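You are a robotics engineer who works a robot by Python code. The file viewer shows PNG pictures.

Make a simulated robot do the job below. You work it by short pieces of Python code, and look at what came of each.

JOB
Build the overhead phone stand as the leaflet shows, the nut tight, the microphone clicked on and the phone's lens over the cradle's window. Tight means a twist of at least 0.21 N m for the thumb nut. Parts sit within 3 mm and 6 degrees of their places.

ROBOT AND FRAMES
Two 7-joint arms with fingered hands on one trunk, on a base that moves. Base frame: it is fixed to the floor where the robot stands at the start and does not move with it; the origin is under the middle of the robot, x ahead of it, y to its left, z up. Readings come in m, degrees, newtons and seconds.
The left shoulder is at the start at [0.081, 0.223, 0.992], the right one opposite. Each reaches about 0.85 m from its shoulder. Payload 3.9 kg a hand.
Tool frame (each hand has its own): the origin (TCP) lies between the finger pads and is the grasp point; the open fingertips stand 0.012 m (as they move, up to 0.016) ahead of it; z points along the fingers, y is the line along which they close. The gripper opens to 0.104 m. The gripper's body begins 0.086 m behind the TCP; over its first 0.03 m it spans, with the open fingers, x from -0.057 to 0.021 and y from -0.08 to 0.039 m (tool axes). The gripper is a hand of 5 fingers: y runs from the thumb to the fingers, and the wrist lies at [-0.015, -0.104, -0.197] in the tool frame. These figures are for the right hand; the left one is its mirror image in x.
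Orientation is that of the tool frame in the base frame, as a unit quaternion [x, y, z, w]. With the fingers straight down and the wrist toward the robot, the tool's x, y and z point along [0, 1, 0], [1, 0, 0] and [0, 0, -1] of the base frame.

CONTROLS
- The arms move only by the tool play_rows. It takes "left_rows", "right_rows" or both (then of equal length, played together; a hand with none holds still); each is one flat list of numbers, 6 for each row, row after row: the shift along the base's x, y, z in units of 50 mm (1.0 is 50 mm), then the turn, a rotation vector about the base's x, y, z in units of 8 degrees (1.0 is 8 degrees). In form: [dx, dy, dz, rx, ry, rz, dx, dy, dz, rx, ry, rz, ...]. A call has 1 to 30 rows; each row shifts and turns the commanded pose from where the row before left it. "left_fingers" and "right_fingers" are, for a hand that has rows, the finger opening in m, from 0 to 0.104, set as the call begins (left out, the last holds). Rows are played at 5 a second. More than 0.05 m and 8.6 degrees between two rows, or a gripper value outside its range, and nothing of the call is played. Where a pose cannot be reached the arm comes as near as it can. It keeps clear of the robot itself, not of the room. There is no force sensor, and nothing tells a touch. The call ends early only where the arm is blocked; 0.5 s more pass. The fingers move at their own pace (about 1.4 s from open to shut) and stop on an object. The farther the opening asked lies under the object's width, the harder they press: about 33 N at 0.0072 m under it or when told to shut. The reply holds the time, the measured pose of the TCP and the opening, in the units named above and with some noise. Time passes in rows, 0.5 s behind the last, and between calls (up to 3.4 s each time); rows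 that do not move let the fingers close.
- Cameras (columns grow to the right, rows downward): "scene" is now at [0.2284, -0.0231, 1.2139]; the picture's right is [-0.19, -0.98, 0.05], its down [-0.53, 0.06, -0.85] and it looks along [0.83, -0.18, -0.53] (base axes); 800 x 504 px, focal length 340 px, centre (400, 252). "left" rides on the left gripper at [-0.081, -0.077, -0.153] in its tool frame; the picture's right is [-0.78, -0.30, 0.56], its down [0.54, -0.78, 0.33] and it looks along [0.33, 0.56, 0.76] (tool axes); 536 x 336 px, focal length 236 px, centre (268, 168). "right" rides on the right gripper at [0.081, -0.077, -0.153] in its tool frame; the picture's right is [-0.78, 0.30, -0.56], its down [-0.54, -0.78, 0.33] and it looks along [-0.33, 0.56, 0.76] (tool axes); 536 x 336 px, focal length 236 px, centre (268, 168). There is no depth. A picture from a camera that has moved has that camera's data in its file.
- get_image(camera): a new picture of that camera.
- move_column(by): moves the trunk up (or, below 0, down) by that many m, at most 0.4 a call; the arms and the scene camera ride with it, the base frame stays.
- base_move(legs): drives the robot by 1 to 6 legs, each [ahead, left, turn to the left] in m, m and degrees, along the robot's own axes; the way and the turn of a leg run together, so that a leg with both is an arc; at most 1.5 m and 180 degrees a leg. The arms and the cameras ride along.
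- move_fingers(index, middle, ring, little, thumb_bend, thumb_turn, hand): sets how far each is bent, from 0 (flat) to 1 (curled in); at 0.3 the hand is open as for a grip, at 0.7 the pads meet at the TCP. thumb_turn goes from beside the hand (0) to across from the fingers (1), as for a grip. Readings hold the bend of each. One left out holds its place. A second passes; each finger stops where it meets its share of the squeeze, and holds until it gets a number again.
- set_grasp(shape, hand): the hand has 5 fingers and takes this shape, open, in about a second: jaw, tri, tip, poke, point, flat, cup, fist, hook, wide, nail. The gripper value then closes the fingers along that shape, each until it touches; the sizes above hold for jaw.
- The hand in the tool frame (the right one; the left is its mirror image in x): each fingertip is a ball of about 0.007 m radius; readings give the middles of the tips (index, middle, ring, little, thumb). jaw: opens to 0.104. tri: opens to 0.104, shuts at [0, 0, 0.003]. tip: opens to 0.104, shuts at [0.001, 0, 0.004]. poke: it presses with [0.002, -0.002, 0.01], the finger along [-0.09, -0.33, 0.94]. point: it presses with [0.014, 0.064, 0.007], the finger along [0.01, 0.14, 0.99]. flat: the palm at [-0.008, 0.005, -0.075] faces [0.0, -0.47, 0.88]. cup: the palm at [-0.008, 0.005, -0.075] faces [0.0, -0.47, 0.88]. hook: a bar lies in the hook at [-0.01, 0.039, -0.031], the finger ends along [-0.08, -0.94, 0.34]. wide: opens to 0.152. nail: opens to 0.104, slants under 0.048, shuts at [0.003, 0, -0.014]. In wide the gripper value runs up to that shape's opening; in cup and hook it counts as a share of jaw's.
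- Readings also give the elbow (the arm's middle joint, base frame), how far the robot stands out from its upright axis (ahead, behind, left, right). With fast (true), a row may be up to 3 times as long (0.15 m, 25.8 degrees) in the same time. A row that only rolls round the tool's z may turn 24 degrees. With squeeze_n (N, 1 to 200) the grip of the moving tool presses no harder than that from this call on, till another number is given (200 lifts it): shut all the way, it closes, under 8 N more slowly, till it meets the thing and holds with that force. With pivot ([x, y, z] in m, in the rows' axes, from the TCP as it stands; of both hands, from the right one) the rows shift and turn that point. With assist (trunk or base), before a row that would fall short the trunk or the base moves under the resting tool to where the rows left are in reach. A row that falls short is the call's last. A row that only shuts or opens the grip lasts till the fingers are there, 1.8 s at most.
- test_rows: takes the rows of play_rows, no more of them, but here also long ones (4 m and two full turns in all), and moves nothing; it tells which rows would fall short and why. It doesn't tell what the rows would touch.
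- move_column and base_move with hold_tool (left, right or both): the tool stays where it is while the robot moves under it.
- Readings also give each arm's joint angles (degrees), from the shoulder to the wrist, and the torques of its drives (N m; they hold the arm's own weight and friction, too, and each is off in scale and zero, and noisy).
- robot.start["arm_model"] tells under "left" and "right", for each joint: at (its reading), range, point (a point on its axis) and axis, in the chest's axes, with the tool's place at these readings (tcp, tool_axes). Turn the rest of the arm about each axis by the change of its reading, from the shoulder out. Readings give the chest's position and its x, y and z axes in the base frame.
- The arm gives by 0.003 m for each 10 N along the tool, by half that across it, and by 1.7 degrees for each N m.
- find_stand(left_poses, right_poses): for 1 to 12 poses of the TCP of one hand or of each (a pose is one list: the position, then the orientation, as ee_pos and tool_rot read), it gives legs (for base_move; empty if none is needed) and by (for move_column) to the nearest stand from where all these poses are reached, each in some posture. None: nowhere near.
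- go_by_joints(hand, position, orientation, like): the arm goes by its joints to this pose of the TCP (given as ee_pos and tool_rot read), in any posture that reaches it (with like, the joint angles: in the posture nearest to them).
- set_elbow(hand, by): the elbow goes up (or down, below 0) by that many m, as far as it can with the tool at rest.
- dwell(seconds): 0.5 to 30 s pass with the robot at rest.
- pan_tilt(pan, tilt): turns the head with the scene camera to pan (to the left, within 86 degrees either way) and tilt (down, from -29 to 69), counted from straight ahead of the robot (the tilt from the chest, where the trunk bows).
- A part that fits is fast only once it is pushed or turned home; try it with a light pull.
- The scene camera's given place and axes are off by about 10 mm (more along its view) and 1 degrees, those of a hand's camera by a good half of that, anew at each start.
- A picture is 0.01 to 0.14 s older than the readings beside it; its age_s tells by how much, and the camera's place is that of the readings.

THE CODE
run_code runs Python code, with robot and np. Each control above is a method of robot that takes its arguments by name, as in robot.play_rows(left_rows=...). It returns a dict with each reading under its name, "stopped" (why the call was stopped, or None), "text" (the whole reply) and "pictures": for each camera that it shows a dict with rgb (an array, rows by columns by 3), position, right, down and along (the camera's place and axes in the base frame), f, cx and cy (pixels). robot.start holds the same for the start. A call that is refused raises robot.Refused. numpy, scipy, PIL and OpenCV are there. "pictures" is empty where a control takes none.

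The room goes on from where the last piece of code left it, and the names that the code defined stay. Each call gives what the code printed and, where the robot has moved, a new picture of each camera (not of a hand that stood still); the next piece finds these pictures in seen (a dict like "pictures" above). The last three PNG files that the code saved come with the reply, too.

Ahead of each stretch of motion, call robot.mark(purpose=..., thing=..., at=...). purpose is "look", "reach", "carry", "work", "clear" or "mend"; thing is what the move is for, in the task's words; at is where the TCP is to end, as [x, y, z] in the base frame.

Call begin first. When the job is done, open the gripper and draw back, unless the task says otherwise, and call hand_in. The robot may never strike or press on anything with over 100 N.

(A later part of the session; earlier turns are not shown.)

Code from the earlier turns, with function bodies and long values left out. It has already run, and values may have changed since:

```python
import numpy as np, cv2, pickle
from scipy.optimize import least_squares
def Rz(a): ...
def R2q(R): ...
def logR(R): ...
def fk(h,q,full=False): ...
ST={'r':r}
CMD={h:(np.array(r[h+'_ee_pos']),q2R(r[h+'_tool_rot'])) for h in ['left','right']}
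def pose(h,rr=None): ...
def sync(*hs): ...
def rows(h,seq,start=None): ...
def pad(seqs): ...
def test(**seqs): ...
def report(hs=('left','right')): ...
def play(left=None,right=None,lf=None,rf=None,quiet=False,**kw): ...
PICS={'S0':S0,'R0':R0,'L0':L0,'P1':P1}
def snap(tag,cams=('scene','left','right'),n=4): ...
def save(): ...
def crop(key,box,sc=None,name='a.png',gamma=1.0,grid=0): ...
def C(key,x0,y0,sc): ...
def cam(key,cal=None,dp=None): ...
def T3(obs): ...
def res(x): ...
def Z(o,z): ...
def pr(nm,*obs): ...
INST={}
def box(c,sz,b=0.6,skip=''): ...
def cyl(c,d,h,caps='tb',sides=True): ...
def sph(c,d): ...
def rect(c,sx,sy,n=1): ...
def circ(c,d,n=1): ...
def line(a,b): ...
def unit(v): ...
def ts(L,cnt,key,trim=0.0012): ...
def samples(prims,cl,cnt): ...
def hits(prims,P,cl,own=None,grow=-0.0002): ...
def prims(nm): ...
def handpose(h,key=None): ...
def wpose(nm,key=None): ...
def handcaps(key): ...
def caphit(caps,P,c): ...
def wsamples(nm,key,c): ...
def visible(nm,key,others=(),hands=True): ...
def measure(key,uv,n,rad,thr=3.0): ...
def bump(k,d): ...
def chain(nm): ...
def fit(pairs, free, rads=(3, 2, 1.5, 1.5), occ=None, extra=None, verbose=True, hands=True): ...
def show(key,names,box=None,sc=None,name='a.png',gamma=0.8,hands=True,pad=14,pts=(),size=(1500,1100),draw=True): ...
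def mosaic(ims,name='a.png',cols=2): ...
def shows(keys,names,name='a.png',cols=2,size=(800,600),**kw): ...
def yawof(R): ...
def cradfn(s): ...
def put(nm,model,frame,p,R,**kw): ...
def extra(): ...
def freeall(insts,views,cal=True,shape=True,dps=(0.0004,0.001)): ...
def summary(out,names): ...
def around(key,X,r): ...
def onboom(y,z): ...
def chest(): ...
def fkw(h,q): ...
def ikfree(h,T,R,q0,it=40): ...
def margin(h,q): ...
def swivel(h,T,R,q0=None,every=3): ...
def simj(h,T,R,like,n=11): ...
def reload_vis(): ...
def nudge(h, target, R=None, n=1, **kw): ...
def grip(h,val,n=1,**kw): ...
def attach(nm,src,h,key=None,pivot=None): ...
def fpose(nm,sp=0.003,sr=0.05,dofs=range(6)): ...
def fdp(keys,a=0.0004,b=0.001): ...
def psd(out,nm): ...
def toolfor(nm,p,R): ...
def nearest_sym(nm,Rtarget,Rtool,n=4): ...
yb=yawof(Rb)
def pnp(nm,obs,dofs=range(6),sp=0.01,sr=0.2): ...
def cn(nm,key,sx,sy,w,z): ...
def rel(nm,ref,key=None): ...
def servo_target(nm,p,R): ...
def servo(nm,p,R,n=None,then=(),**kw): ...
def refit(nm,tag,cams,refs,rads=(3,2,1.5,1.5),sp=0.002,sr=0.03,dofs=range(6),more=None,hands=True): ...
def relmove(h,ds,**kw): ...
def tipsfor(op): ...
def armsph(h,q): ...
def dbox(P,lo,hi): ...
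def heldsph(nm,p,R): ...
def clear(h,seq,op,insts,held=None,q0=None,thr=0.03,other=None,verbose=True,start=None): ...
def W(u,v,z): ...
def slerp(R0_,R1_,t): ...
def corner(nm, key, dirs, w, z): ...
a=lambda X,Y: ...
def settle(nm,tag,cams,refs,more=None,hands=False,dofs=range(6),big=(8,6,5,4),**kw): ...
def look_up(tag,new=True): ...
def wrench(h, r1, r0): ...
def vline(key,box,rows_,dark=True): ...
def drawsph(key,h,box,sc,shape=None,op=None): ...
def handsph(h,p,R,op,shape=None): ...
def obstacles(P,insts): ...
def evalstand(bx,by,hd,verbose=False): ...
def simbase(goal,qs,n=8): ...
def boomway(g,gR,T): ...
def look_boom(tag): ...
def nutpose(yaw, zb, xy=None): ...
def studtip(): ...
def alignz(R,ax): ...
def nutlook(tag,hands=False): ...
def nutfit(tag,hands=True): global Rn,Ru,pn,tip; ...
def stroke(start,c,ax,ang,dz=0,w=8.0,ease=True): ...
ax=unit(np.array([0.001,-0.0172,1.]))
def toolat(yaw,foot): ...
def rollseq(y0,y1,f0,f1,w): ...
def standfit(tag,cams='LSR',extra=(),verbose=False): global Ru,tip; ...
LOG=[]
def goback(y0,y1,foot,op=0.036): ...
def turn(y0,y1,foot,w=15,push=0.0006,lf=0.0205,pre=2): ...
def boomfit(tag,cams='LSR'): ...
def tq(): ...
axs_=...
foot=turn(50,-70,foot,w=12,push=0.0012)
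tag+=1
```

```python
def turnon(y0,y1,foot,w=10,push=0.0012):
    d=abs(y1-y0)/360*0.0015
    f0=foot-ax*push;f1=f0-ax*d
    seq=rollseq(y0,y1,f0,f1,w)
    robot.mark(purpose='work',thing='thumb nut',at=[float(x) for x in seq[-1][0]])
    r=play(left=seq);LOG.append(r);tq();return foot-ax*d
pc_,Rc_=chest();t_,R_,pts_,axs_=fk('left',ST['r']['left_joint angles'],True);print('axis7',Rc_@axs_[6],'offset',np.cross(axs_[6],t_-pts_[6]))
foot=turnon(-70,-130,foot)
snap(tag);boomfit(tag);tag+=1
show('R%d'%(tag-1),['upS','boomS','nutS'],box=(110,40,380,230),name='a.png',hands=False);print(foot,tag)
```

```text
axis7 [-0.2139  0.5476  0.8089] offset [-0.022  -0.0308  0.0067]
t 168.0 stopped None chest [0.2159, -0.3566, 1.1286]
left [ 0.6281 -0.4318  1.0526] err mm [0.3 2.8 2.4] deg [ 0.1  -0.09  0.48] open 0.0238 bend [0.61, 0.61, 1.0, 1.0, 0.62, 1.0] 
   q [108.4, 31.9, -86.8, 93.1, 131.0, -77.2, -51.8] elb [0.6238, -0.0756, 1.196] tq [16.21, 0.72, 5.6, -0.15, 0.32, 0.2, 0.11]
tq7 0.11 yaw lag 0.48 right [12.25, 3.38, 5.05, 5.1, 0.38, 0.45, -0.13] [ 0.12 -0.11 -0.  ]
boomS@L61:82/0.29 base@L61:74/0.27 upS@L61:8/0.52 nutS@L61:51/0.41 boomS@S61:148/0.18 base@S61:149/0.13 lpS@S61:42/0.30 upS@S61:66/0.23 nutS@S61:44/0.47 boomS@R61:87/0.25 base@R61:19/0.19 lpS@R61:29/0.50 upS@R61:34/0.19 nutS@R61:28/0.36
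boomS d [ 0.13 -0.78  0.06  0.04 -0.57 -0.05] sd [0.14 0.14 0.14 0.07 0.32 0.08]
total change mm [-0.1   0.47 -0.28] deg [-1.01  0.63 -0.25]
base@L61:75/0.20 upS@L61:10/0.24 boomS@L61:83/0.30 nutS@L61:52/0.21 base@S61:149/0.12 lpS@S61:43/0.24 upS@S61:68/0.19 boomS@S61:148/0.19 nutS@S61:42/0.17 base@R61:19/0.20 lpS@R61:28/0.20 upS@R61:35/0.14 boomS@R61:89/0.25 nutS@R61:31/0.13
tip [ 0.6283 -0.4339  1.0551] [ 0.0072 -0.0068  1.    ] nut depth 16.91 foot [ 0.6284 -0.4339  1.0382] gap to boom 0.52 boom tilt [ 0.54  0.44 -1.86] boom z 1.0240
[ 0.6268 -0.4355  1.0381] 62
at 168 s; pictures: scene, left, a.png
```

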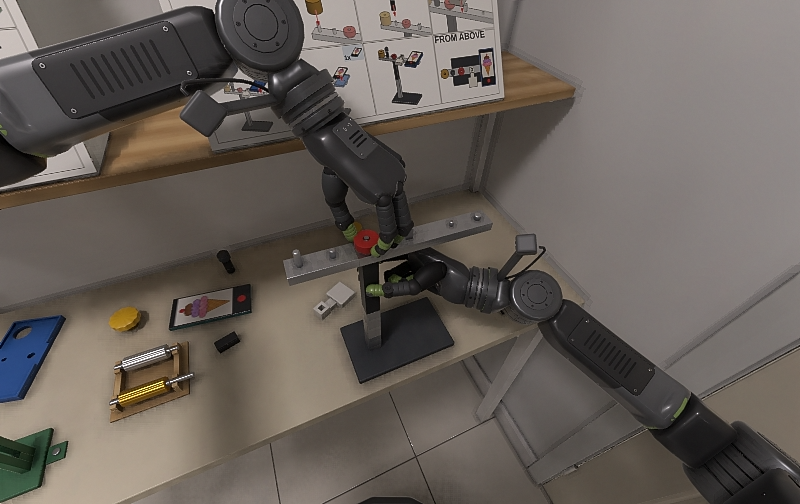

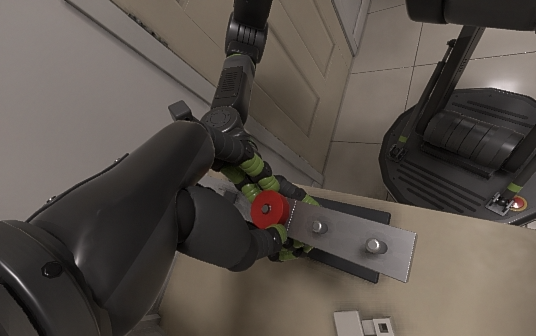

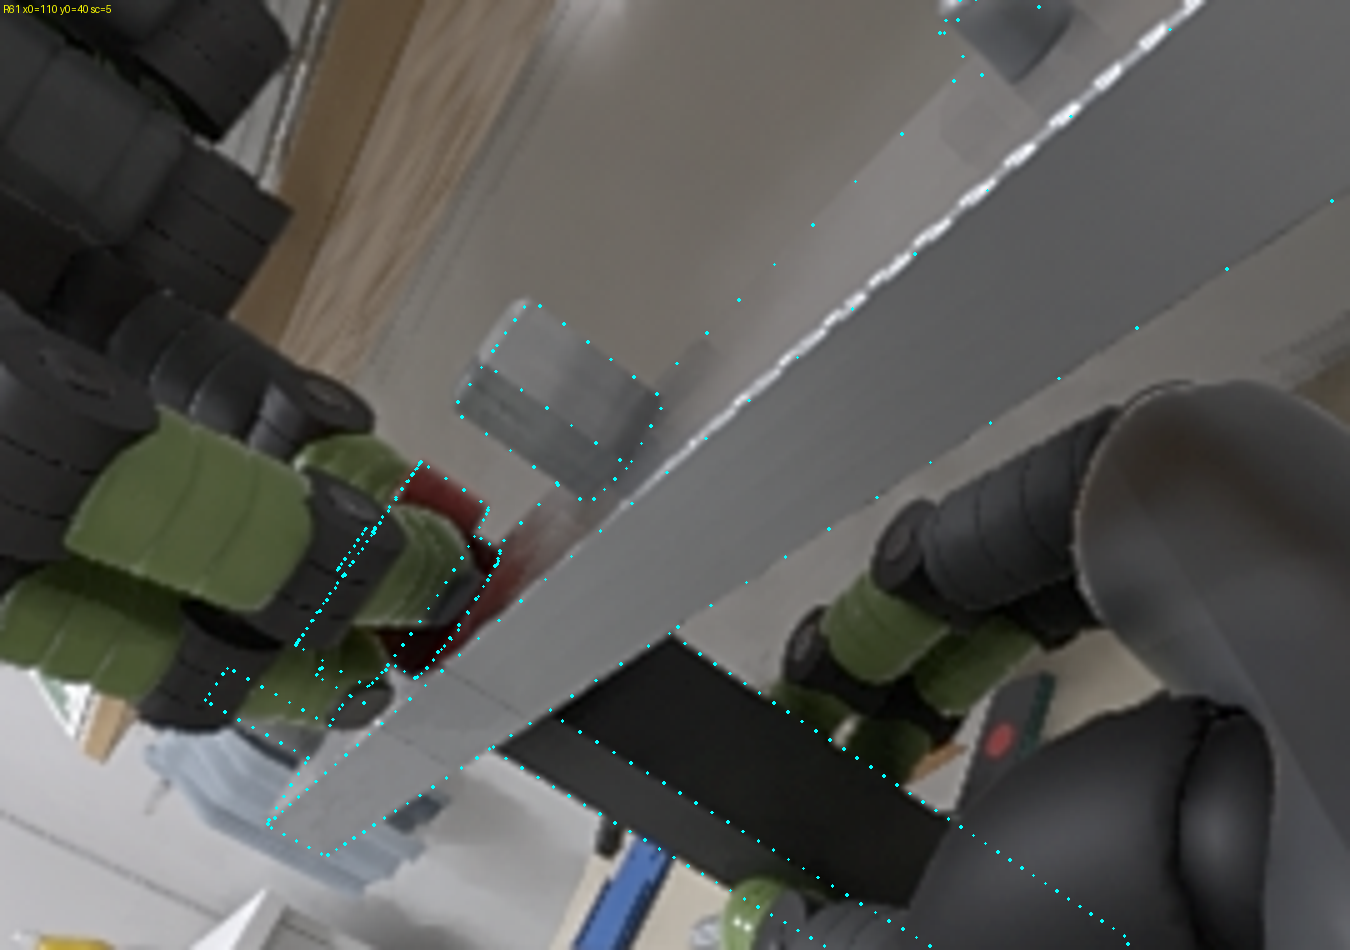

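```python
rA=ST['r']
foot=turnon(-130,-165,foot,w=8,push=0.0006)
for r in LOG[:5]:print(r['left_joint torques'],wrench('left',ST['r'],r))
print('right',wrench('right',ST['r'],rA))
snap(tag);boomfit(tag);tag+=1
show('R%d'%(tag-1),['upS','boomS','nutS'],box=(110,40,380,230),name='a.png',hands=False);print(foot,tag)
```

```text
t 169.6 stopped None chest [0.2162, -0.357, 1.1324]
left [ 0.6286 -0.4345  1.0522] err mm [0.3 0.8 1.6] deg [-0.02  0.06  0.78] open 0.0239 bend [0.61, 0.61, 1.0, 1.0, 0.62, 1.0] 
   q [104.7, 20.6, -83.8, 78.2, 135.1, -99.6, -82.2] elb [0.6353, -0.1434, 1.1887] tq [17.41, 1.14, 5.4, -0.12, 0.4, -0.13, 0.03]
tq7 0.03 yaw lag 0.78 right [12.01, 3.48, 5.37, 5.48, 0.55, 0.11, -0.19] [ 0.12 -0.11 -0.  ]
[17.43, 0.9, 5.53, 0.58, 0.55, 0.05, 0.14] (array([-2.2, -0.3, -0.3]), array([-0.04, -0.23,  0.17]))
[16.48, 0.99, 4.56, -0.11, 0.02, 0.1, 0.02] (array([ 0.4, -0.9, -2.9]), array([ 0.02, -0.03,  0.06]))
[16.59, 0.9, 4.75, -0.23, 0.1, 0.02, 0.09] (array([ 0.4, -0.8, -2.1]), array([0.09, 0.01, 0.07]))
[16.67, 1.43, 4.8, -0.34, -0.07, -0.02, -0.01] (array([ 1.3, -0.2, -2.1]), array([-0.01, -0.02,  0.03]))
[15.48, 1.73, 5.03, 0.27, 0.08, -0.07, -0.02] (array([-0.4,  0.8, -3.2]), array([-0.22, -0.07,  0.11]))
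right (array([ 2.4,  2.2, -0.4]), array([-0.05,  0.09, -0.14]))
boomS@L62:83/0.23 base@L62:68/0.26 lpS@L62:30/0.14 upS@L62:37/0.34 nutS@L62:51/0.67 boomS@S62:145/0.18 base@S62:149/0.12 lpS@S62:42/0.24 upS@S62:60/0.17 nutS@S62:18/0.27 boomS@R62:86/0.27 base@R62:19/0.18 lpS@R62:30/0.11 upS@R62:41/0.30 nutS@R62:40/0.20
boomS d [ 0.65  0.6  -1.05 -0.22 -0.18 -0.25] sd [0.13 0.13 0.12 0.07 0.33 0.08]
total change mm [-0.23 -0.65  0.31] deg [ 0.17  0.03 -0.53]
base@L62:68/0.15 lpS@L62:32/0.19 upS@L62:34/0.27 boomS@L62:83/0.20 nutS@L62:53/0.19 base@S62:149/0.09 lpS@S62:42/0.30 upS@S62:59/0.18 boomS@S62:143/0.19 nutS@S62:16/0.32 base@R62:19/0.14 lpS@R62:30/0.14 upS@R62:40/0.19 boomS@R62:86/0.25 nutS@R62:34/0.21
tip [ 0.6286 -0.4346  1.0552] [ 0.0085 -0.0087  0.9999] nut depth 16.39 foot [ 0.6284 -0.4348  1.0388] gap to boom 0.37 boom tilt [ 0.67  0.65 -2.44] boom z 1.0247
[ 0.6268 -0.4355  1.0379] 63
at 170 s; pictures: scene, left, a.png
```

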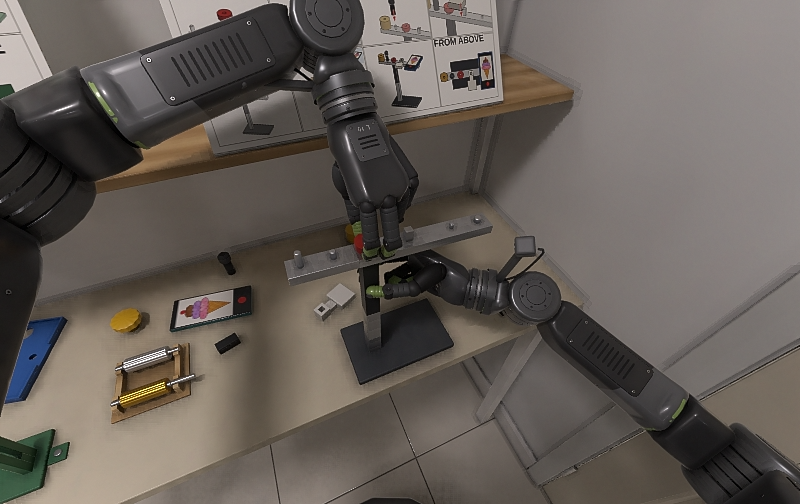

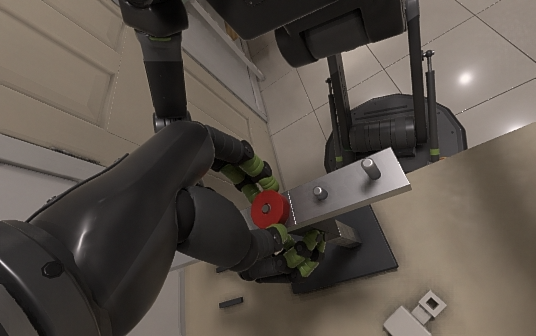

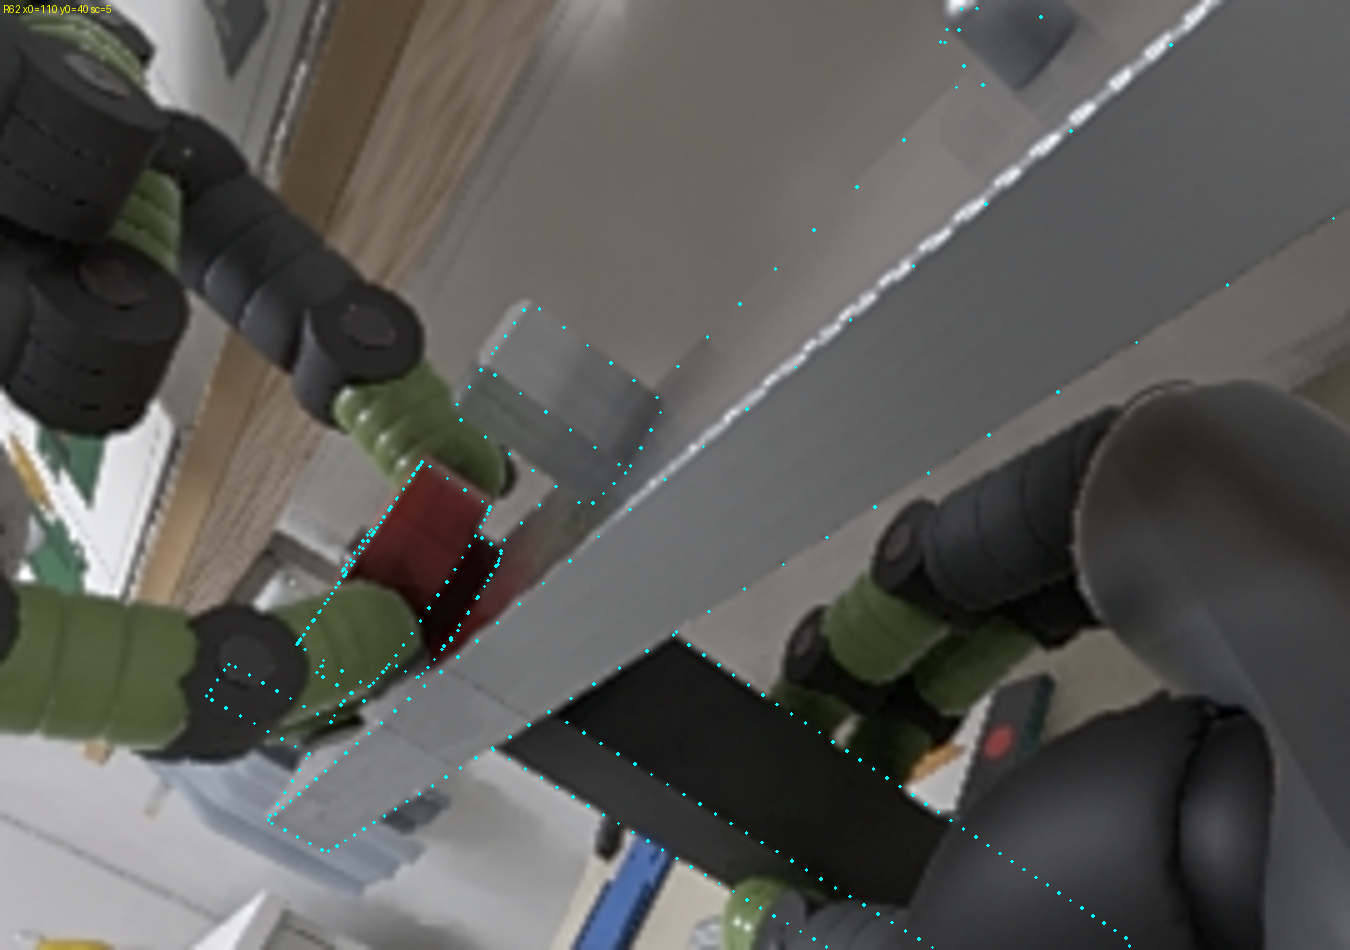

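```python
rs=[robot.get_image(camera='left') for i in range(6)]
print(rs[0].keys())
for r in rs:print(r.get('time_s'),r.get('left_joint torques'),r.get('left_ee_pos'),r.get('left_tool_rot'))
t=robot.test_rows(left_rows=[0,0,0,0,0,0]);print(t.keys())
```

```text
dict_keys(['stopped', 'text', 'taken', 'pictures'])
None None None None
None None None None
None None None None
None None None None
None None None None
None None None None
dict_keys(['stopped', 'text', 'every row is in reach', 'left fingertips at the last pose, as now bent (base frame)', 'pictures'])
at 170 s; pictures: scene
```

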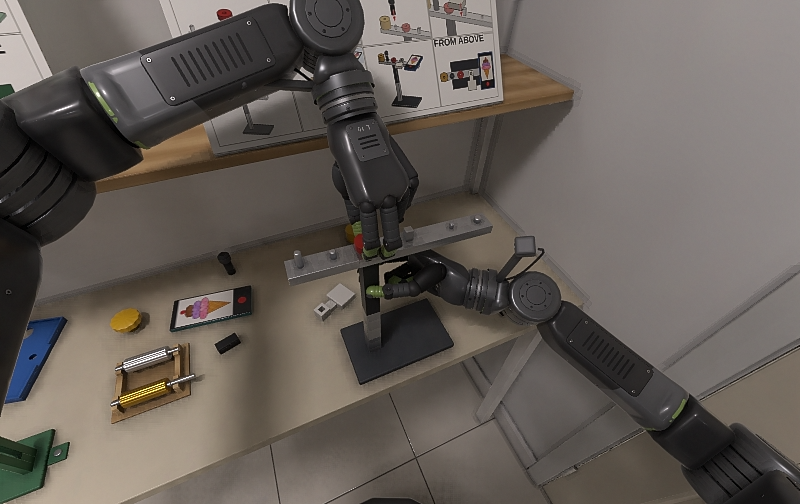

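```python
foot=np.array([0.6273,-0.4350,1.0383]);ax=unit(np.array([0.004,-0.013,1.]))
goback(-165,30,foot);r0_=ST['r'];tq()
foot=turn(30,-10,foot,w=8,push=0.0012);tq();r1_=ST['r']
print('right',wrench('right',r1_,r0_))
snap(tag);boomfit(tag);tag+=1
show('L%d'%(tag-1),['upS','boomS','nutS'],box=(215,150,345,270),name='a.png',hands=False);print(foot,tag)
```

```text
t 172.7 stopped None chest [0.2151, -0.3582, 1.1294]
left [ 0.6273 -0.4349  1.0532] err mm [1.2 1.  1.6] deg [-0.02 -0.12  0.25] open 0.0357 bend [0.56, 0.56, 0.95, 0.96, 0.56, 1.0] 
   q [143.2, 6.3, -116.1, 106.6, 106.2, -88.6, 130.8] elb [0.5346, -0.1944, 1.3647] tq [12.38, 3.38, 3.22, -2.94, -0.41, -0.5, 0.12]
tq7 0.12 yaw lag 0.25 right [11.35, 3.43, 5.52, 5.13, 0.5, 0.49, -0.25] [0.11 0.01 0.11]
t 175.5 stopped None chest [0.2153, -0.3567, 1.1277]
left [ 0.6265 -0.4331  1.0523] err mm [0.6 1.8 2.1] deg [0.25 0.   0.75] open 0.0237 bend [0.61, 0.63, 1.0, 1.0, 0.61, 1.0] 
   q [141.2, 20.3, -112.5, 119.3, 89.9, -73.6, 101.7] elb [0.5531, -0.1185, 1.352] tq [11.28, 0.9, 3.61, -3.02, -0.81, 0.25, 0.01]
tq7 0.01 yaw lag 0.75 right [11.41, 2.54, 5.64, 5.43, 0.67, 0.21, -0.2] [ 0.01 -0.11 -0.12]
right (array([ 0.3, -0.3, -0.7]), array([ 0.02, -0.05, -0.26]))
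boomS@L63:123/0.18 base@L63:80/0.10 lpS@L63:16/0.27 upS@L63:31/0.16 nutS@L63:48/0.31 boomS@S63:162/0.21 base@S63:149/0.13 lpS@S63:40/0.23 upS@S63:59/0.24 nutS@S63:8/0.30 boomS@R63:82/0.36 base@R63:19/0.24 lpS@R63:28/0.43 upS@R63:39/0.26 nutS@R63:52/0.29
boomS d [ 0.48 -0.15 -0.05  0.04 -0.07  0.08] sd [0.15 0.13 0.13 0.07 0.31 0.07]
total change mm [-0.56 -0.02  0.01] deg [-0.  -0.3 -1.4]
base@L63:81/0.11 lpS@L63:15/0.20 upS@L63:31/0.11 boomS@L63:125/0.18 nutS@L63:48/0.27 base@S63:149/0.12 lpS@S63:40/0.22 upS@S63:53/0.26 boomS@S63:162/0.18 nutS@S63:9/0.23 base@R63:19/0.21 lpS@R63:29/0.18 upS@R63:39/0.19 boomS@R63:82/0.38 nutS@R63:54/0.30
tip [ 0.6278 -0.4346  1.055 ] [ 0.0042 -0.009   1.    ] nut depth 16.63 foot [ 0.6275 -0.4349  1.0384] gap to boom 0.25 boom tilt [ 0.73  0.3  -3.82] boom z 1.0244
[ 0.6273 -0.435   1.0381] 64
at 175 s; pictures: scene, left, a.png
```

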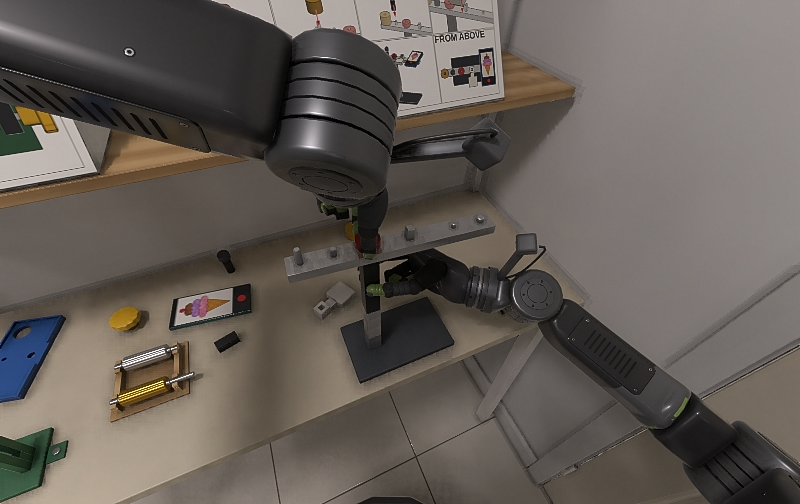

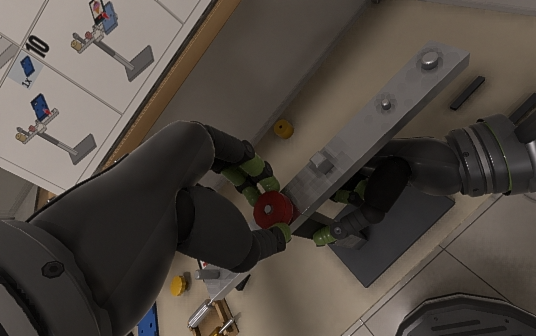

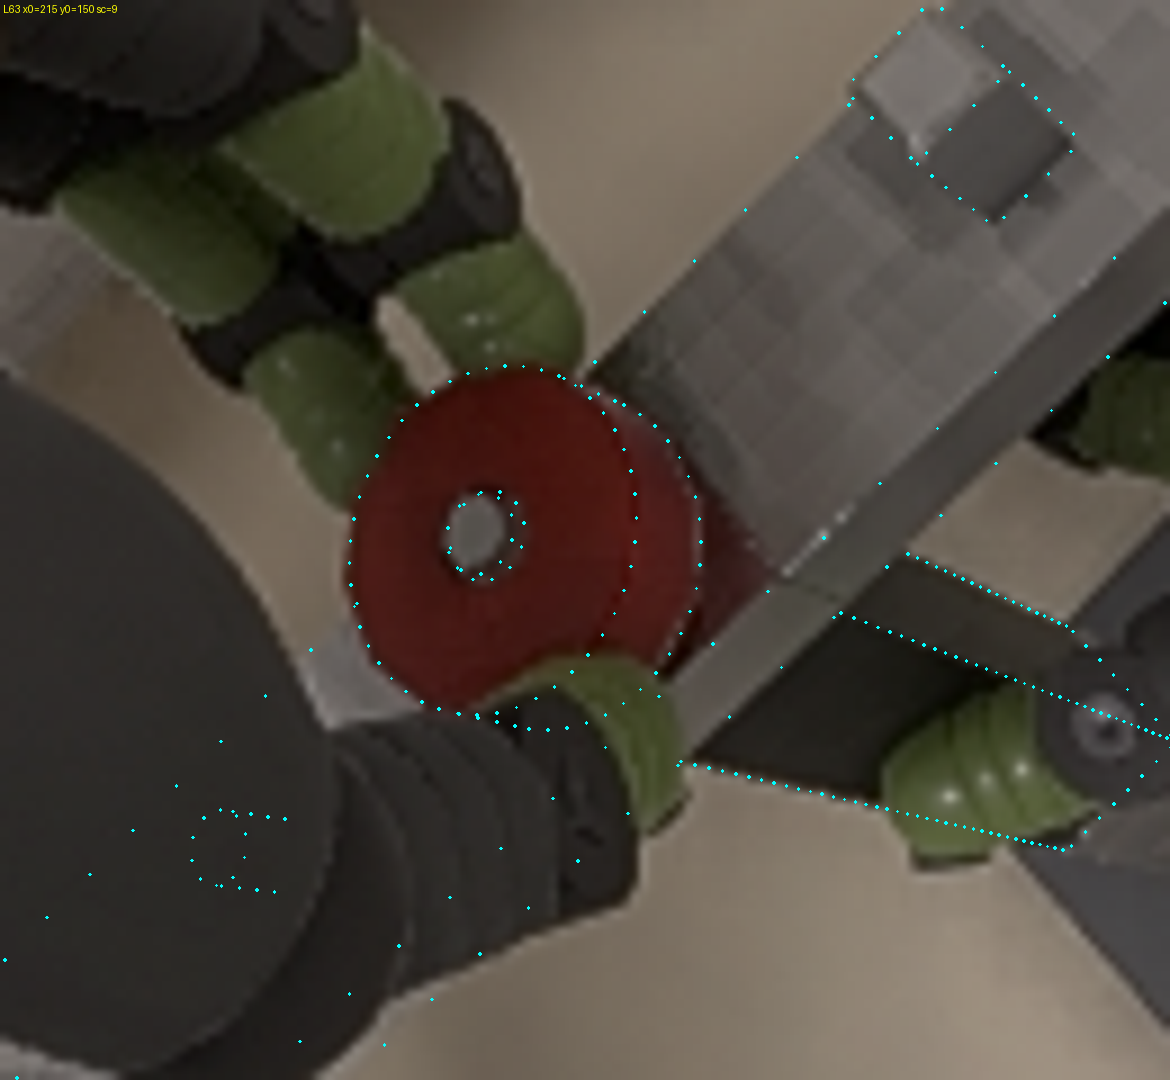

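```python
def yaws():print({n:round(float(np.degrees(logR(wpose(n)[1]@Rz(yb).T))[2]),2) for n in ['base','lpS','upS','boomS']})
yaws()
foot=turnon(-10,-50,foot,w=8,push=0.001);r2_=ST['r']
print('right',wrench('right',r2_,r0_));print(ST['r']['left_fingertips'])
snap(tag);boomfit(tag);tag+=1;yaws()
show('L%d'%(tag-1),['upS','boomS','nutS'],box=(215,150,345,270),name='a.png',hands=False);print(foot,tag)
```

```text
{'base': -0.1, 'lpS': -0.04, 'upS': -1.16, 'boomS': -3.82}
t 177.2 stopped None chest [0.2154, -0.3565, 1.1276]
left [ 0.6295 -0.4324  1.0537] err mm [3.1 1.6 3.4] deg [-0.2 -0.4  0.6] open 0.0182 bend [0.61, 0.66, 1.0, 1.0, 0.63, 1.0] 
   q [134.1, 35.1, -108.8, 121.0, 89.6, -55.6, 56.1] elb [0.5702, -0.0455, 1.2975] tq [11.82, -2.75, 5.98, -0.62, 0.52, 1.18, 0.27]
tq7 0.27 yaw lag 0.60 right [11.48, 1.66, 5.72, 4.3, 0.4, 0.96, -0.15] [-0.11 -0.12  0.23]
right (array([-5. , -3.6,  0.1]), array([-0.03, -0.05, -0.19]))
[[-0.009, 0.0185, 0.0042], [0.0096, 0.0128, 0.003], [0.025, -0.004, -0.0659], [0.0374, -0.0061, -0.0701], [0.0064, -0.0145, 0.0019]]
boomS@L64:140/0.20 base@L64:105/0.20 lpS@L64:33/0.15 upS@L64:27/0.20 nutS@L64:12/0.69 boomS@S64:160/0.24 base@S64:141/0.15 lpS@S64:46/0.24 upS@S64:49/0.50 nutS@S64:19/1.07 boomS@R64:110/0.25 base@R64:20/0.49 lpS@R64:25/0.34 upS@R64:9/0.78 nutS@R64:37/0.82
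boomS d [ 0.94 -0.21  0.27  0.09 -0.72  0.18] sd [0.16 0.14 0.14 0.07 0.28 0.07]
total change mm [-3.59 -0.49 -0.1 ] deg [ 0.35 -1.54  1.32]
base@L64:105/0.20 lpS@L64:32/0.18 upS@L64:40/0.17 boomS@L64:141/0.20 nutS@L64:48/0.31 base@S64:141/0.12 lpS@S64:41/0.25 upS@S64:58/0.21 boomS@S64:158/0.23 nutS@S64:40/0.20 base@R64:20/0.29 lpS@R64:24/0.20 upS@R64:36/0.12 boomS@R64:107/0.22 nutS@R64:51/0.35
tip [ 0.6238 -0.4359  1.0545] [-0.0163 -0.0177  0.9997] nut depth 16.72 foot [ 0.6238 -0.436   1.0378] gap to boom 0.16 boom tilt [ 1.33 -1.17 -2.52] boom z 1.0240
{'base': -0.1, 'lpS': -0.04, 'upS': -1.02, 'boomS': -2.52}
[ 0.6273 -0.435   1.038 ] 65
at 177 s; pictures: scene, left, a.png
```

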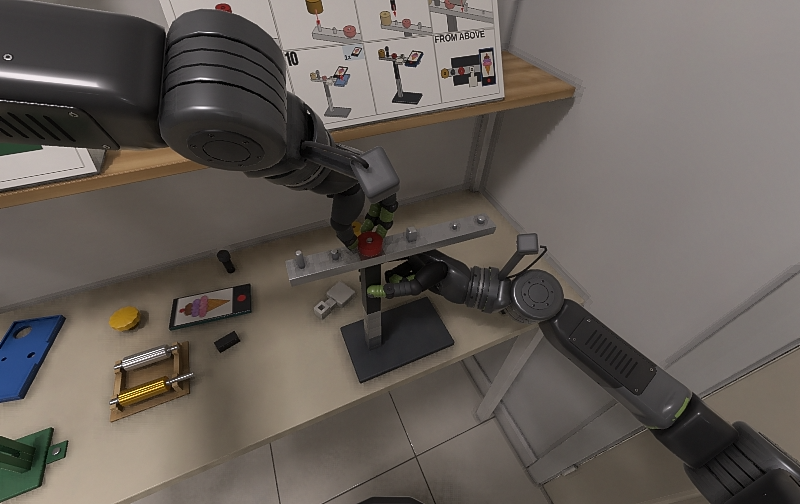

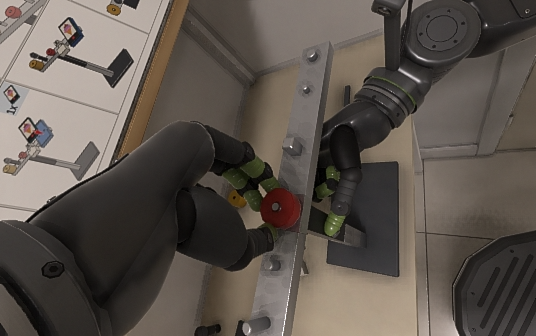

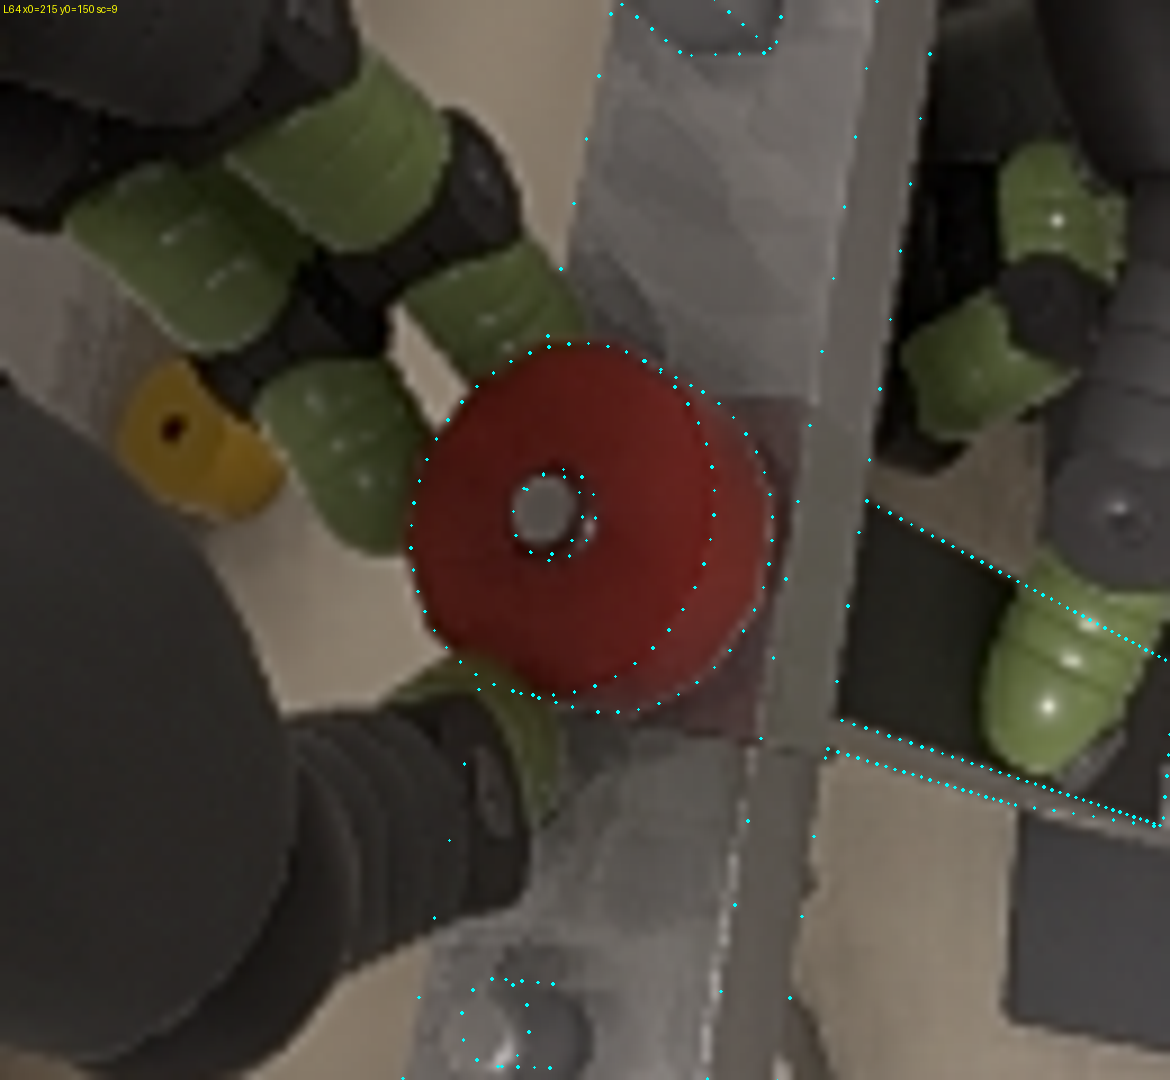

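```python
sts={}
for k,p in PICS.items():
    if 'st' in p and 'left_joint torques' in p['st']:
        sts.setdefault(p['st']['time_s'],(k,p['st']))
for t in sorted(sts):
    k,s=sts[t];print(t,k,np.round(s['left_ee_pos'],3),s['left_opening'],s['left_joint angles'],s['left_joint torques'])
```

```text
25, 2.02, 4.52, -0.93, -0.6, 0.26, 0.1]
4.8 S2 [0.418 0.33  0.933] 0.1037 [103.6, 85.4, -61.5, 113.9, 116.3, -80.7, -21.9] [7.96, 0.5, 5.73, 0.26, 0.39, 0.72, 0.14]
6.3 S3 [0.418 0.33  0.933] 0.1037 [103.6, 85.4, -61.5, 113.9, 116.3, -80.7, -21.9] [7.53, 1.03, 5.7, -0.02, 0.36, 0.79, 0.09]
8.8 S4 [0.649 0.065 0.934] 0.1037 [103.6, 85.4, -61.5, 113.7, 116.2, -80.7, -21.9] [7.8, 0.67, 5.6, 0.05, 0.36, 0.7, 0.11]
10.4 S5 [0.648 0.066 0.934] 0.1037 [103.6, 85.4, -61.5, 113.8, 116.3, -80.7, -21.9] [7.57, 0.99, 5.6, -0.02, 0.37, 0.81, 0.1]
11.9 S6 [0.648 0.066 0.934] 0.1037 [103.6, 85.4, -61.5, 113.8, 116.2, -80.7, -21.9] [7.45, 0.89, 5.64, 0.05, 0.37, 0.78, 0.08]
14.4 S7 [0.648 0.066 0.933] 0.1037 [83.2, 83.1, -76.2, 110.7, 108.4, -60.2, -32.2] [9.54, 3.73, 6.64, 1.59, 0.49, 0.65, 0.12]
18.6 S8 [0.649 0.065 0.932] 0.1037 [86.4, 83.1, -79.9, 110.8, 108.6, -59.7, -32.2] [8.79, 2.97, 6.49, 1.12, 0.47, 0.73, 0.02]
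20.3 R9 [0.649 0.066 0.932] 0.1037 [86.5, 83.1, -79.9, 110.7, 108.6, -59.8, -32.2] [8.81, 2.56, 6.32, 1.2, 0.44, 0.74, 0.07]
22.6 R10 [0.649 0.066 0.932] 0.1037 [86.5, 83.1, -79.9, 110.7, 108.6, -59.8, -32.2] [8.94, 2.43, 6.51, 1.21, 0.41, 0.7, 0.1]
26.3 S11 [0.648 0.065 0.933] 0.1037 [86.3, 83.2, -79.9, 110.6, 108.7, -59.7, -32.5] [8.82, 2.68, 6.33, 1.19, 0.4, 0.74, 0.11]
27.2 S12 [0.648 0.065 0.933] 0.1037 [86.4, 83.2, -79.9, 110.6, 108.8, -59.7, -32.5] [9.2, 2.88, 6.49, 1.42, 0.41, 0.73, 0.1]
28.4 S13 [0.648 0.065 0.933] 0.1037 [86.3, 83.2, -80.0, 110.6, 108.7, -59.6, -32.6] [8.39, 1.95, 6.26, 0.88, 0.38, 0.79, 0.06]
29.8 S14 [0.648 0.065 0.933] 0.1037 [86.3, 83.1, -80.0, 110.6, 108.7, -59.6, -32.6] [8.42, 2.32, 6.21, 1.24, 0.42, 0.77, 0.06]
33.7 S15 [0.699 0.048 0.798] 0.0404 [71.9, 64.9, -82.0, 86.4, 116.0, -58.6, -68.3] [12.54, 5.48, 6.36, 2.61, 0.57, 0.39, 0.14]
35.4 L16 [0.697 0.045 0.795] 0.0174 [71.6, 64.8, -82.0, 86.4, 115.9, -58.3, -68.3] [12.2, 5.07, 5.9, 2.4, 0.51, 0.27, 0.12]
38.7 L17 [0.693 0.045 0.795] 0.0415 [73.7, 72.8, -88.9, 102.8, 91.2, -37.0, -18.4] [11.31, 5.37, 6.32, 2.47, 0.14, 0.83, 0.1]
40.4 L18 [0.693 0.046 0.795] 0.0145 [73.7, 72.8, -88.9, 102.8, 91.2, -37.1, -18.6] [10.75, 4.83, 6.43, 2.34, 0.22, 0.78, 0.11]
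45.9 S19 [ 0.626 -0.43   1.04 ] 0.0139 [34.0, 5.2, -54.5, 119.2, -15.4, -46.9, 122.7] [11.55, -3.57, 2.68, 6.86, -0.56, 1.15, 0.05]
47.2 S20 [ 0.623 -0.43   1.031] 0.0142 [28.5, 6.4, -53.6, 114.4, -31.3, -28.3, 122.9] [10.32, -3.83, 2.56, 7.25, -0.5, 0.99, 0.1]
47.9 S22 [ 0.622 -0.43   1.033] 0.0142 [30.6, 6.0, -55.2, 116.6, -27.1, -36.9, 123.1] [11.05, -4.05, 2.15, 7.32, -0.45, 0.93, 0.02]
49.1 S23 [ 0.62  -0.43   1.029] 0.0131 [30.6, 6.1, -55.4, 117.1, -25.4, -38.5, 122.6] [7.65, -1.13, 0.49, 3.52, 0.15, -0.33, -0.26]
50.7 S24 [ 0.622 -0.43   1.036] 0.0152 [31.6, 6.1, -55.3, 117.8, -23.8, -40.2, 121.7] [10.86, -4.15, 2.63, 7.0, -0.58, 1.07, 0.08]
51.5 S25 [ 0.622 -0.429  1.028] 0.0158 [31.1, 6.1, -54.8, 117.8, -21.0, -40.8, 122.6] [10.85, -4.16, 2.64, 6.91, -0.58, 1.16, 0.1]
52.4 S26 [ 0.623 -0.428  1.023] 0.0164 [31.1, 6.6, -55.2, 117.5, -20.4, -40.8, 124.1] [10.57, -3.2, 2.5, 7.4, -0.53, 1.11, 0.05]
54.2 S27 [ 0.623 -0.429  0.987] 0.0169 [26.0, 7.1, -54.6, 113.9, -25.9, -33.6, 126.4] [7.66, -0.93, 0.35, 4.94, -0.1, -0.04, -0.14]
56.2 S28 [ 0.623 -0.428  0.988] 0.0385 [26.4, 7.1, -54.8, 114.2, -25.3, -34.3, 126.1] [9.59, -3.74, 2.0, 7.31, -0.43, 0.92, 0.0]
61.7 S29 [ 0.723 -0.235  0.865] 0.0955 [79.3, 26.6, -82.7, 104.5, 41.4, -82.1, 73.1] [16.49, 1.1, 6.31, 2.73, -0.64, 0.32, 0.09]
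67.6 S30 [ 0.725 -0.236  0.866] 0.0972 [73.6, 65.3, -79.1, 126.4, 43.4, -74.4, 71.4] [11.22, 3.39, 5.72, 2.4, -0.63, 0.3, 0.09]
74.6 L31 [ 0.84  -0.411  0.795] 0.045 [73.7, 21.6, -81.7, 78.8, 33.9, -82.4, 85.4] [17.67, 1.38, 5.35, 3.09, -0.74, 0.2, 0.13]
76.6 L32 [ 0.842 -0.412  0.792] 0.0263 [73.4, 21.4, -81.7, 78.2, 33.6, -81.9, 85.4] [18.5, 0.69, 5.52, 3.16, -0.66, 0.08, 0.08]
79.7 S33 [ 0.71  -0.248  0.861] 0.0253 [71.9, 56.1, -78.2, 127.8, 38.7, -94.9, 93.2] [12.79, 2.98, 5.78, 2.72, -0.81, 0.01, 0.08]
83.6 S34 [ 0.629 -0.472  1.072] 0.0248 [127.7, 12.9, -96.7, 108.7, 86.0, -97.3, 115.0] [14.33, 2.98, 5.26, -2.19, -0.76, -0.29, 0.07]
84.8 S35 [ 0.63  -0.47   1.054] 0.0253 [125.9, 12.8, -97.7, 108.9, 85.6, -97.0, 116.0] [14.75, 2.81, 5.44, -1.92, -0.73, -0.3, 0.09]
85.9 S36 [ 0.63  -0.469  1.046] 0.0242 [126.2, 11.3, -99.3, 108.0, 86.3, -97.1, 116.5] [14.2, 2.94, 5.34, -1.79, -0.71, -0.32, 0.12]
87.0 S37 [ 0.63  -0.469  1.036] 0.0257 [125.2, 11.2, -100.0, 108.7, 85.3, -96.7, 117.6] [14.1, 2.2, 5.02, -1.86, -0.5, -0.34, 0.06]
92.1 S38 [ 0.631 -0.47   1.087] 0.0429 [128.8, 11.8, -95.9, 104.8, 89.2, -100.0, 112.3] [13.72, 3.03, 4.81, -1.91, -0.6, -0.26, 0.09]
97.6 L39 [ 0.74  -0.23   0.844] 0.0429 [47.6, 64.2, -52.9, 122.8, 40.3, -67.8, 52.3] [10.8, 7.02, 6.12, 3.74, -0.61, 0.5, 0.06]
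99.4 L40 [ 0.889 -0.259  0.798] 0.0429 [56.3, 44.1, -54.7, 84.3, 42.8, -58.1, 32.1] [15.13, 5.4, 5.98, 4.35, -0.36, 0.82, 0.13]
101.2 L41 [ 0.886 -0.261  0.792] 0.0237 [55.7, 44.0, -54.8, 84.5, 42.1, -57.8, 32.7] [15.5, 5.69, 5.97, 4.47, -0.29, 0.74, 0.09]
106.7 S43 [ 0.627 -0.438  1.068] 0.025 [130.9, 11.2, -101.2, 105.7, 97.1, -103.9, 132.4] [13.97, 2.18, 4.62, -2.33, -0.37, -0.51, 0.05]
108.5 S44 [ 0.624 -0.436  1.064] 0.0236 [134.1, 8.3, -104.9, 105.8, 98.6, -102.5, 133.0] [12.93, 3.4, 4.25, -1.95, -0.42, -0.42, 0.06]
109.6 S45 [ 0.625 -0.436  1.06 ] 0.0244 [133.5, 8.4, -105.3, 106.4, 98.2, -102.1, 133.6] [13.11, 2.74, 4.04, -1.76, -0.33, -0.58, 0.05]
110.8 S46 [ 0.622 -0.438  1.055] 0.0244 [133.2, 8.1, -105.4, 106.6, 97.9, -101.9, 134.1] [13.08, 3.23, 3.99, -1.43, -0.04, -0.31, 0.07]
111.7 S47 [ 0.625 -0.436  1.055] 0.0247 [133.1, 8.2, -105.5, 106.6, 97.7, -101.9, 134.2] [11.06, 2.75, 2.92, -0.87, 0.26, -0.01, -0.01]
116.9 S48 [ 0.627 -0.435  1.055] 0.0251 [101.7, 25.4, -78.9, 83.5, 132.6, -92.4, -69.1] [15.23, 0.73, 3.8, 0.49, -0.07, 0.24, -0.01]
119.8 S49 [ 0.627 -0.436  1.056] 0.0369 [136.2, 8.9, -108.7, 106.4, 101.0, -96.9, 132.6] [12.9, 2.97, 3.69, -2.3, -0.43, -0.47, 0.12]
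124.1 S50 [ 0.629 -0.435  1.055] 0.0248 [104.1, 19.8, -81.2, 77.6, 134.2, -101.6, -81.1] [17.43, 0.9, 5.53, 0.58, 0.55, 0.05, 0.14]
128.2 S51 [ 0.626 -0.438  1.056] 0.0367 [136.7, 1.8, -113.5, 95.1, 113.8, -103.1, 148.4] [13.25, 3.99, 3.26, -2.52, -0.34, -0.56, 0.04]
132.9 S52 [ 0.629 -0.436  1.056] 0.0246 [104.4, 20.1, -81.6, 77.8, 134.5, -101.3, -81.4] [16.48, 0.99, 4.56, -0.11, 0.02, 0.1, 0.02]
136.9 S53 [ 0.626 -0.437  1.055] 0.0369 [138.4, 1.2, -115.2, 95.2, 115.2, -101.4, 147.5] [12.97, 4.4, 2.81, -2.8, -0.25, -0.65, 0.1]
141.7 S54 [ 0.628 -0.434  1.055] 0.0238 [104.7, 20.4, -82.7, 78.2, 134.9, -100.2, -82.0] [16.59, 0.9, 4.75, -0.23, 0.1, 0.02, 0.09]
145.7 S55 [ 0.625 -0.436  1.055] 0.0366 [142.1, -0.9, -119.6, 95.4, 118.7, -97.0, 146.0] [12.87, 4.91, 2.43, -2.96, -0.29, -0.62, 0.11]
150.3 S56 [ 0.629 -0.434  1.054] 0.0236 [104.8, 20.5, -83.5, 78.2, 135.1, -99.7, -82.4] [16.67, 1.43, 4.8, -0.34, -0.07, -0.02, -0.01]
154.4 S57 [ 0.626 -0.436  1.054] 0.0374 [141.2, 0.8, -117.6, 97.6, 115.2, -96.9, 143.6] [12.78, 4.59, 2.95, -2.64, -0.42, -0.52, 0.05]
159.8 S58 [ 0.628 -0.435  1.052] 0.0247 [105.7, 22.1, -84.2, 80.0, 135.8, -96.6, -78.5] [15.48, 1.73, 5.03, 0.27, 0.08, -0.07, -0.02]
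162.9 S59 [ 0.625 -0.436  1.053] 0.0347 [140.7, 1.2, -117.1, 97.8, 114.7, -97.2, 143.8] [12.61, 4.36, 2.75, -2.82, -0.32, -0.58, 0.12]
166.1 S60 [ 0.627 -0.434  1.052] 0.024 [127.1, 38.5, -103.7, 116.8, 100.2, -52.6, 26.0] [12.6, 0.01, 5.48, -2.03, -0.16, 0.45, 0.01]
168.0 S61 [ 0.628 -0.432  1.053] 0.0238 [108.4, 31.9, -86.8, 93.1, 131.0, -77.2, -51.8] [16.21, 0.72, 5.6, -0.15, 0.32, 0.2, 0.11]
169.6 S62 [ 0.629 -0.434  1.052] 0.0239 [104.7, 20.6, -83.8, 78.2, 135.1, -99.6, -82.2] [17.41, 1.14, 5.4, -0.12, 0.4, -0.13, 0.03]
175.5 S63 [ 0.626 -0.433  1.052] 0.0237 [141.2, 20.3, -112.5, 119.3, 89.9, -73.6, 101.7] [11.28, 0.9, 3.61, -3.02, -0.81, 0.25, 0.01]
177.2 S64 [ 0.63  -0.432  1.054] 0.0182 [134.1, 35.1, -108.8, 121.0, 89.6, -55.6, 56.1] [11.82, -2.75, 5.98, -0.62, 0.52, 1.18, 0.27]
at 177 s; pictures: none, as the robot has not moved
```

```python
freeT=[t for t in sts if t<34 or t in (38.7,56.2,61.7,67.6,74.6,92.1,97.6,99.4,106.7,108.5,109.6,119.8,128.2,136.9,145.7,154.4,162.9)]
DATA=[sts[t][1] for t in sorted(freeT)]+[r0_]
def kin(s,h='left'):
    t,R,pts,axs=fk(h,s[h+'_joint angles'],True);Rc=np.array(s['chest axes']).T;g=Rc.T@np.array([0,0,-9.81]);return t,R,np.array(pts),np.array(axs),g,Rc
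def Yg(s,h='left'):
    t,R,pts,axs,g,Rc=kin(s,h)
    # link i frame: point pts[i], axes from axis i and axis i+1 (last: the tool)
    Y=np.zeros((7,28))
    for i in range(7):
        if i<6:
            e1=axs[i];e2=axs[i+1]-e1*(e1@axs[i+1]);e2/=np.linalg.norm(e2);F=np.c_[e1,e2,np.cross(e1,e2)]
        else:F=R
        for j in range(i+1):
            Y[j,4*i]=-axs[j]@np.cross(pts[i]-pts[j],g)
            for k in range(3):Y[j,4*i+1+k]=-axs[j]@np.cross(F[:,k],g)
    return Y
YY=np.array([Yg(s) for s in DATA]);TT=np.array([s['left_joint torques'] for s in DATA])
sg=np.array([.35,.35,.15,.2,.04,.04,.03])
def resid(x):
    th,sc,z=x[:28],x[28:35],x[35:]
    return np.r_[(((YY@th)*(1+sc)+z-TT)/sg).ravel(),(th-np.tile([0.7,0,0,0],7))/np.tile([1.5,.3,.3,.3],7),sc/0.05,z/(sg*2)]
GM=least_squares(resid,np.r_[np.tile([0.7,0,0,0],7),np.zeros(14)],loss='soft_l1').x
rr=resid(GM)[:TT.size].reshape(TT.shape)*sg;print('rms',rr.std(0).round(3),'scale',GM[28:35].round(3),'zero',GM[35:].round(2),len(DATA))
def wr(s,h='left'):
    t,R,pts,axs,g,Rc=kin(s,h);J=np.vstack([np.cross(axs,t-pts).T,axs.T])
    d=(np.array(s[h+'_joint torques'])-GM[35:])/(1+GM[28:35])-Yg(s)@GM[:28]
    A=np.vstack([J.T/sg[:,None],np.diag([1/20]*3+[1/0.25,1/0.25,1/0.5])]);x=np.linalg.lstsq(A,np.r_[-d/sg,np.zeros(6)],rcond=None)[0]
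    Cv=np.linalg.inv(A.T@A);T=np.zeros(6);T[3:]=Rc[2]
    F=Rc@x[:3];M=Rc@x[3:]
    return F,M,np.sqrt(T@Cv@T)
for t in sorted(sts):
    if t>106:
        k,s=sts[t];F,M,sd=wr(s);p=np.array(s['left_ee_pos']);Mn=M+np.cross(p-np.array([0.6275,-0.435,1.049]),F)
        print(t,k,s['left_opening'],'F',F.round(1),'M about nut',Mn.round(2),'sd %.2f'%sd)
```

```text
rms [0.259 0.307 0.147 0.174 0.049 0.047 0.03 ] scale [-0.04   0.014  0.023  0.016  0.001 -0.023  0.001] zero [ 0.06  0.76 -0.79  1.21  0.    0.06  0.11] 34
106.7 S43 0.025 F [ 0.2  1.  -1.3] M about nut [-0.23 -0.11 -0.1 ] sd 0.10
108.5 S44 0.0236 F [ 0.5 -0.6 -0.1] M about nut [0.18 0.04 0.15] sd 0.10
109.6 S45 0.0244 F [ 1.  -0.3  0.3] M about nut [-0.03  0.14  0.04] sd 0.10
110.8 S46 0.0244 F [ 1.5 -1.2  1.2] M about nut [ 0.29 -0.01  0.13] sd 0.10
111.7 S47 0.0247 F [ 0.6 -1.   6. ] M about nut [ 0.21 -0.05  0.13] sd 0.10
116.9 S48 0.0251 F [-1.5  0.4  6.1] M about nut [-0.08 -0.06  0.06] sd 0.11
119.8 S49 0.0369 F [-0.   0.   0.5] M about nut [-0.01  0.03 -0.03] sd 0.10
124.1 S50 0.0248 F [-0.2 -0.3  0.3] M about nut [-0.12  0.18 -0.  ] sd 0.09
128.2 S51 0.0367 F [-0.4  0.3  0.3] M about nut [-0.06 -0.02  0.05] sd 0.09
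132.9 S52 0.0246 F [-2.9  0.5  2.9] M about nut [-0.22 -0.07  0.13] sd 0.09
136.9 S53 0.0369 F [-0.8 -0.   0.3] M about nut [-0.06 -0.14 -0.1 ] sd 0.09
141.7 S54 0.0238 F [-2.8  0.3  2.1] M about nut [-0.3  -0.08  0.12] sd 0.09
145.7 S55 0.0366 F [-0.3 -0.3 -0. ] M about nut [ 0.04 -0.07 -0.04] sd 0.09
150.3 S56 0.0236 F [-3.5 -0.3  2.1] M about nut [-0.17 -0.03  0.15] sd 0.09
154.4 S57 0.0374 F [ 0.1 -0.3  0.1] M about nut [0.09 0.08 0.13] sd 0.09
159.8 S58 0.0247 F [-1.4 -1.9  2.9] M about nut [0.12 0.15 0.02] sd 0.10
162.9 S59 0.0347 F [-0.4  0.2  0.4] M about nut [-0.05 -0.04 -0.07] sd 0.09
166.1 S60 0.024 F [-1.  -2.1 -0.3] M about nut [ 0.09 -0.24  0.19] sd 0.08
168.0 S61 0.0238 F [-0.3 -1.4  0.9] M about nut [-0.09  0.13 -0.05] sd 0.10
169.6 S62 0.0239 F [-2.3 -0.5  0.1] M about nut [-0.19 -0.05  0.18] sd 0.09
175.5 S63 0.0237 F [-2.2  2.   2.3] M about nut [-0.05 -0.18  0.17] sd 0.10
177.2 S64 0.0182 F [4.8 3.  0.8] M about nut [-0.21 -0.1  -0.03] sd 0.08
at 177 s; pictures: none, as the robot has not moved
```

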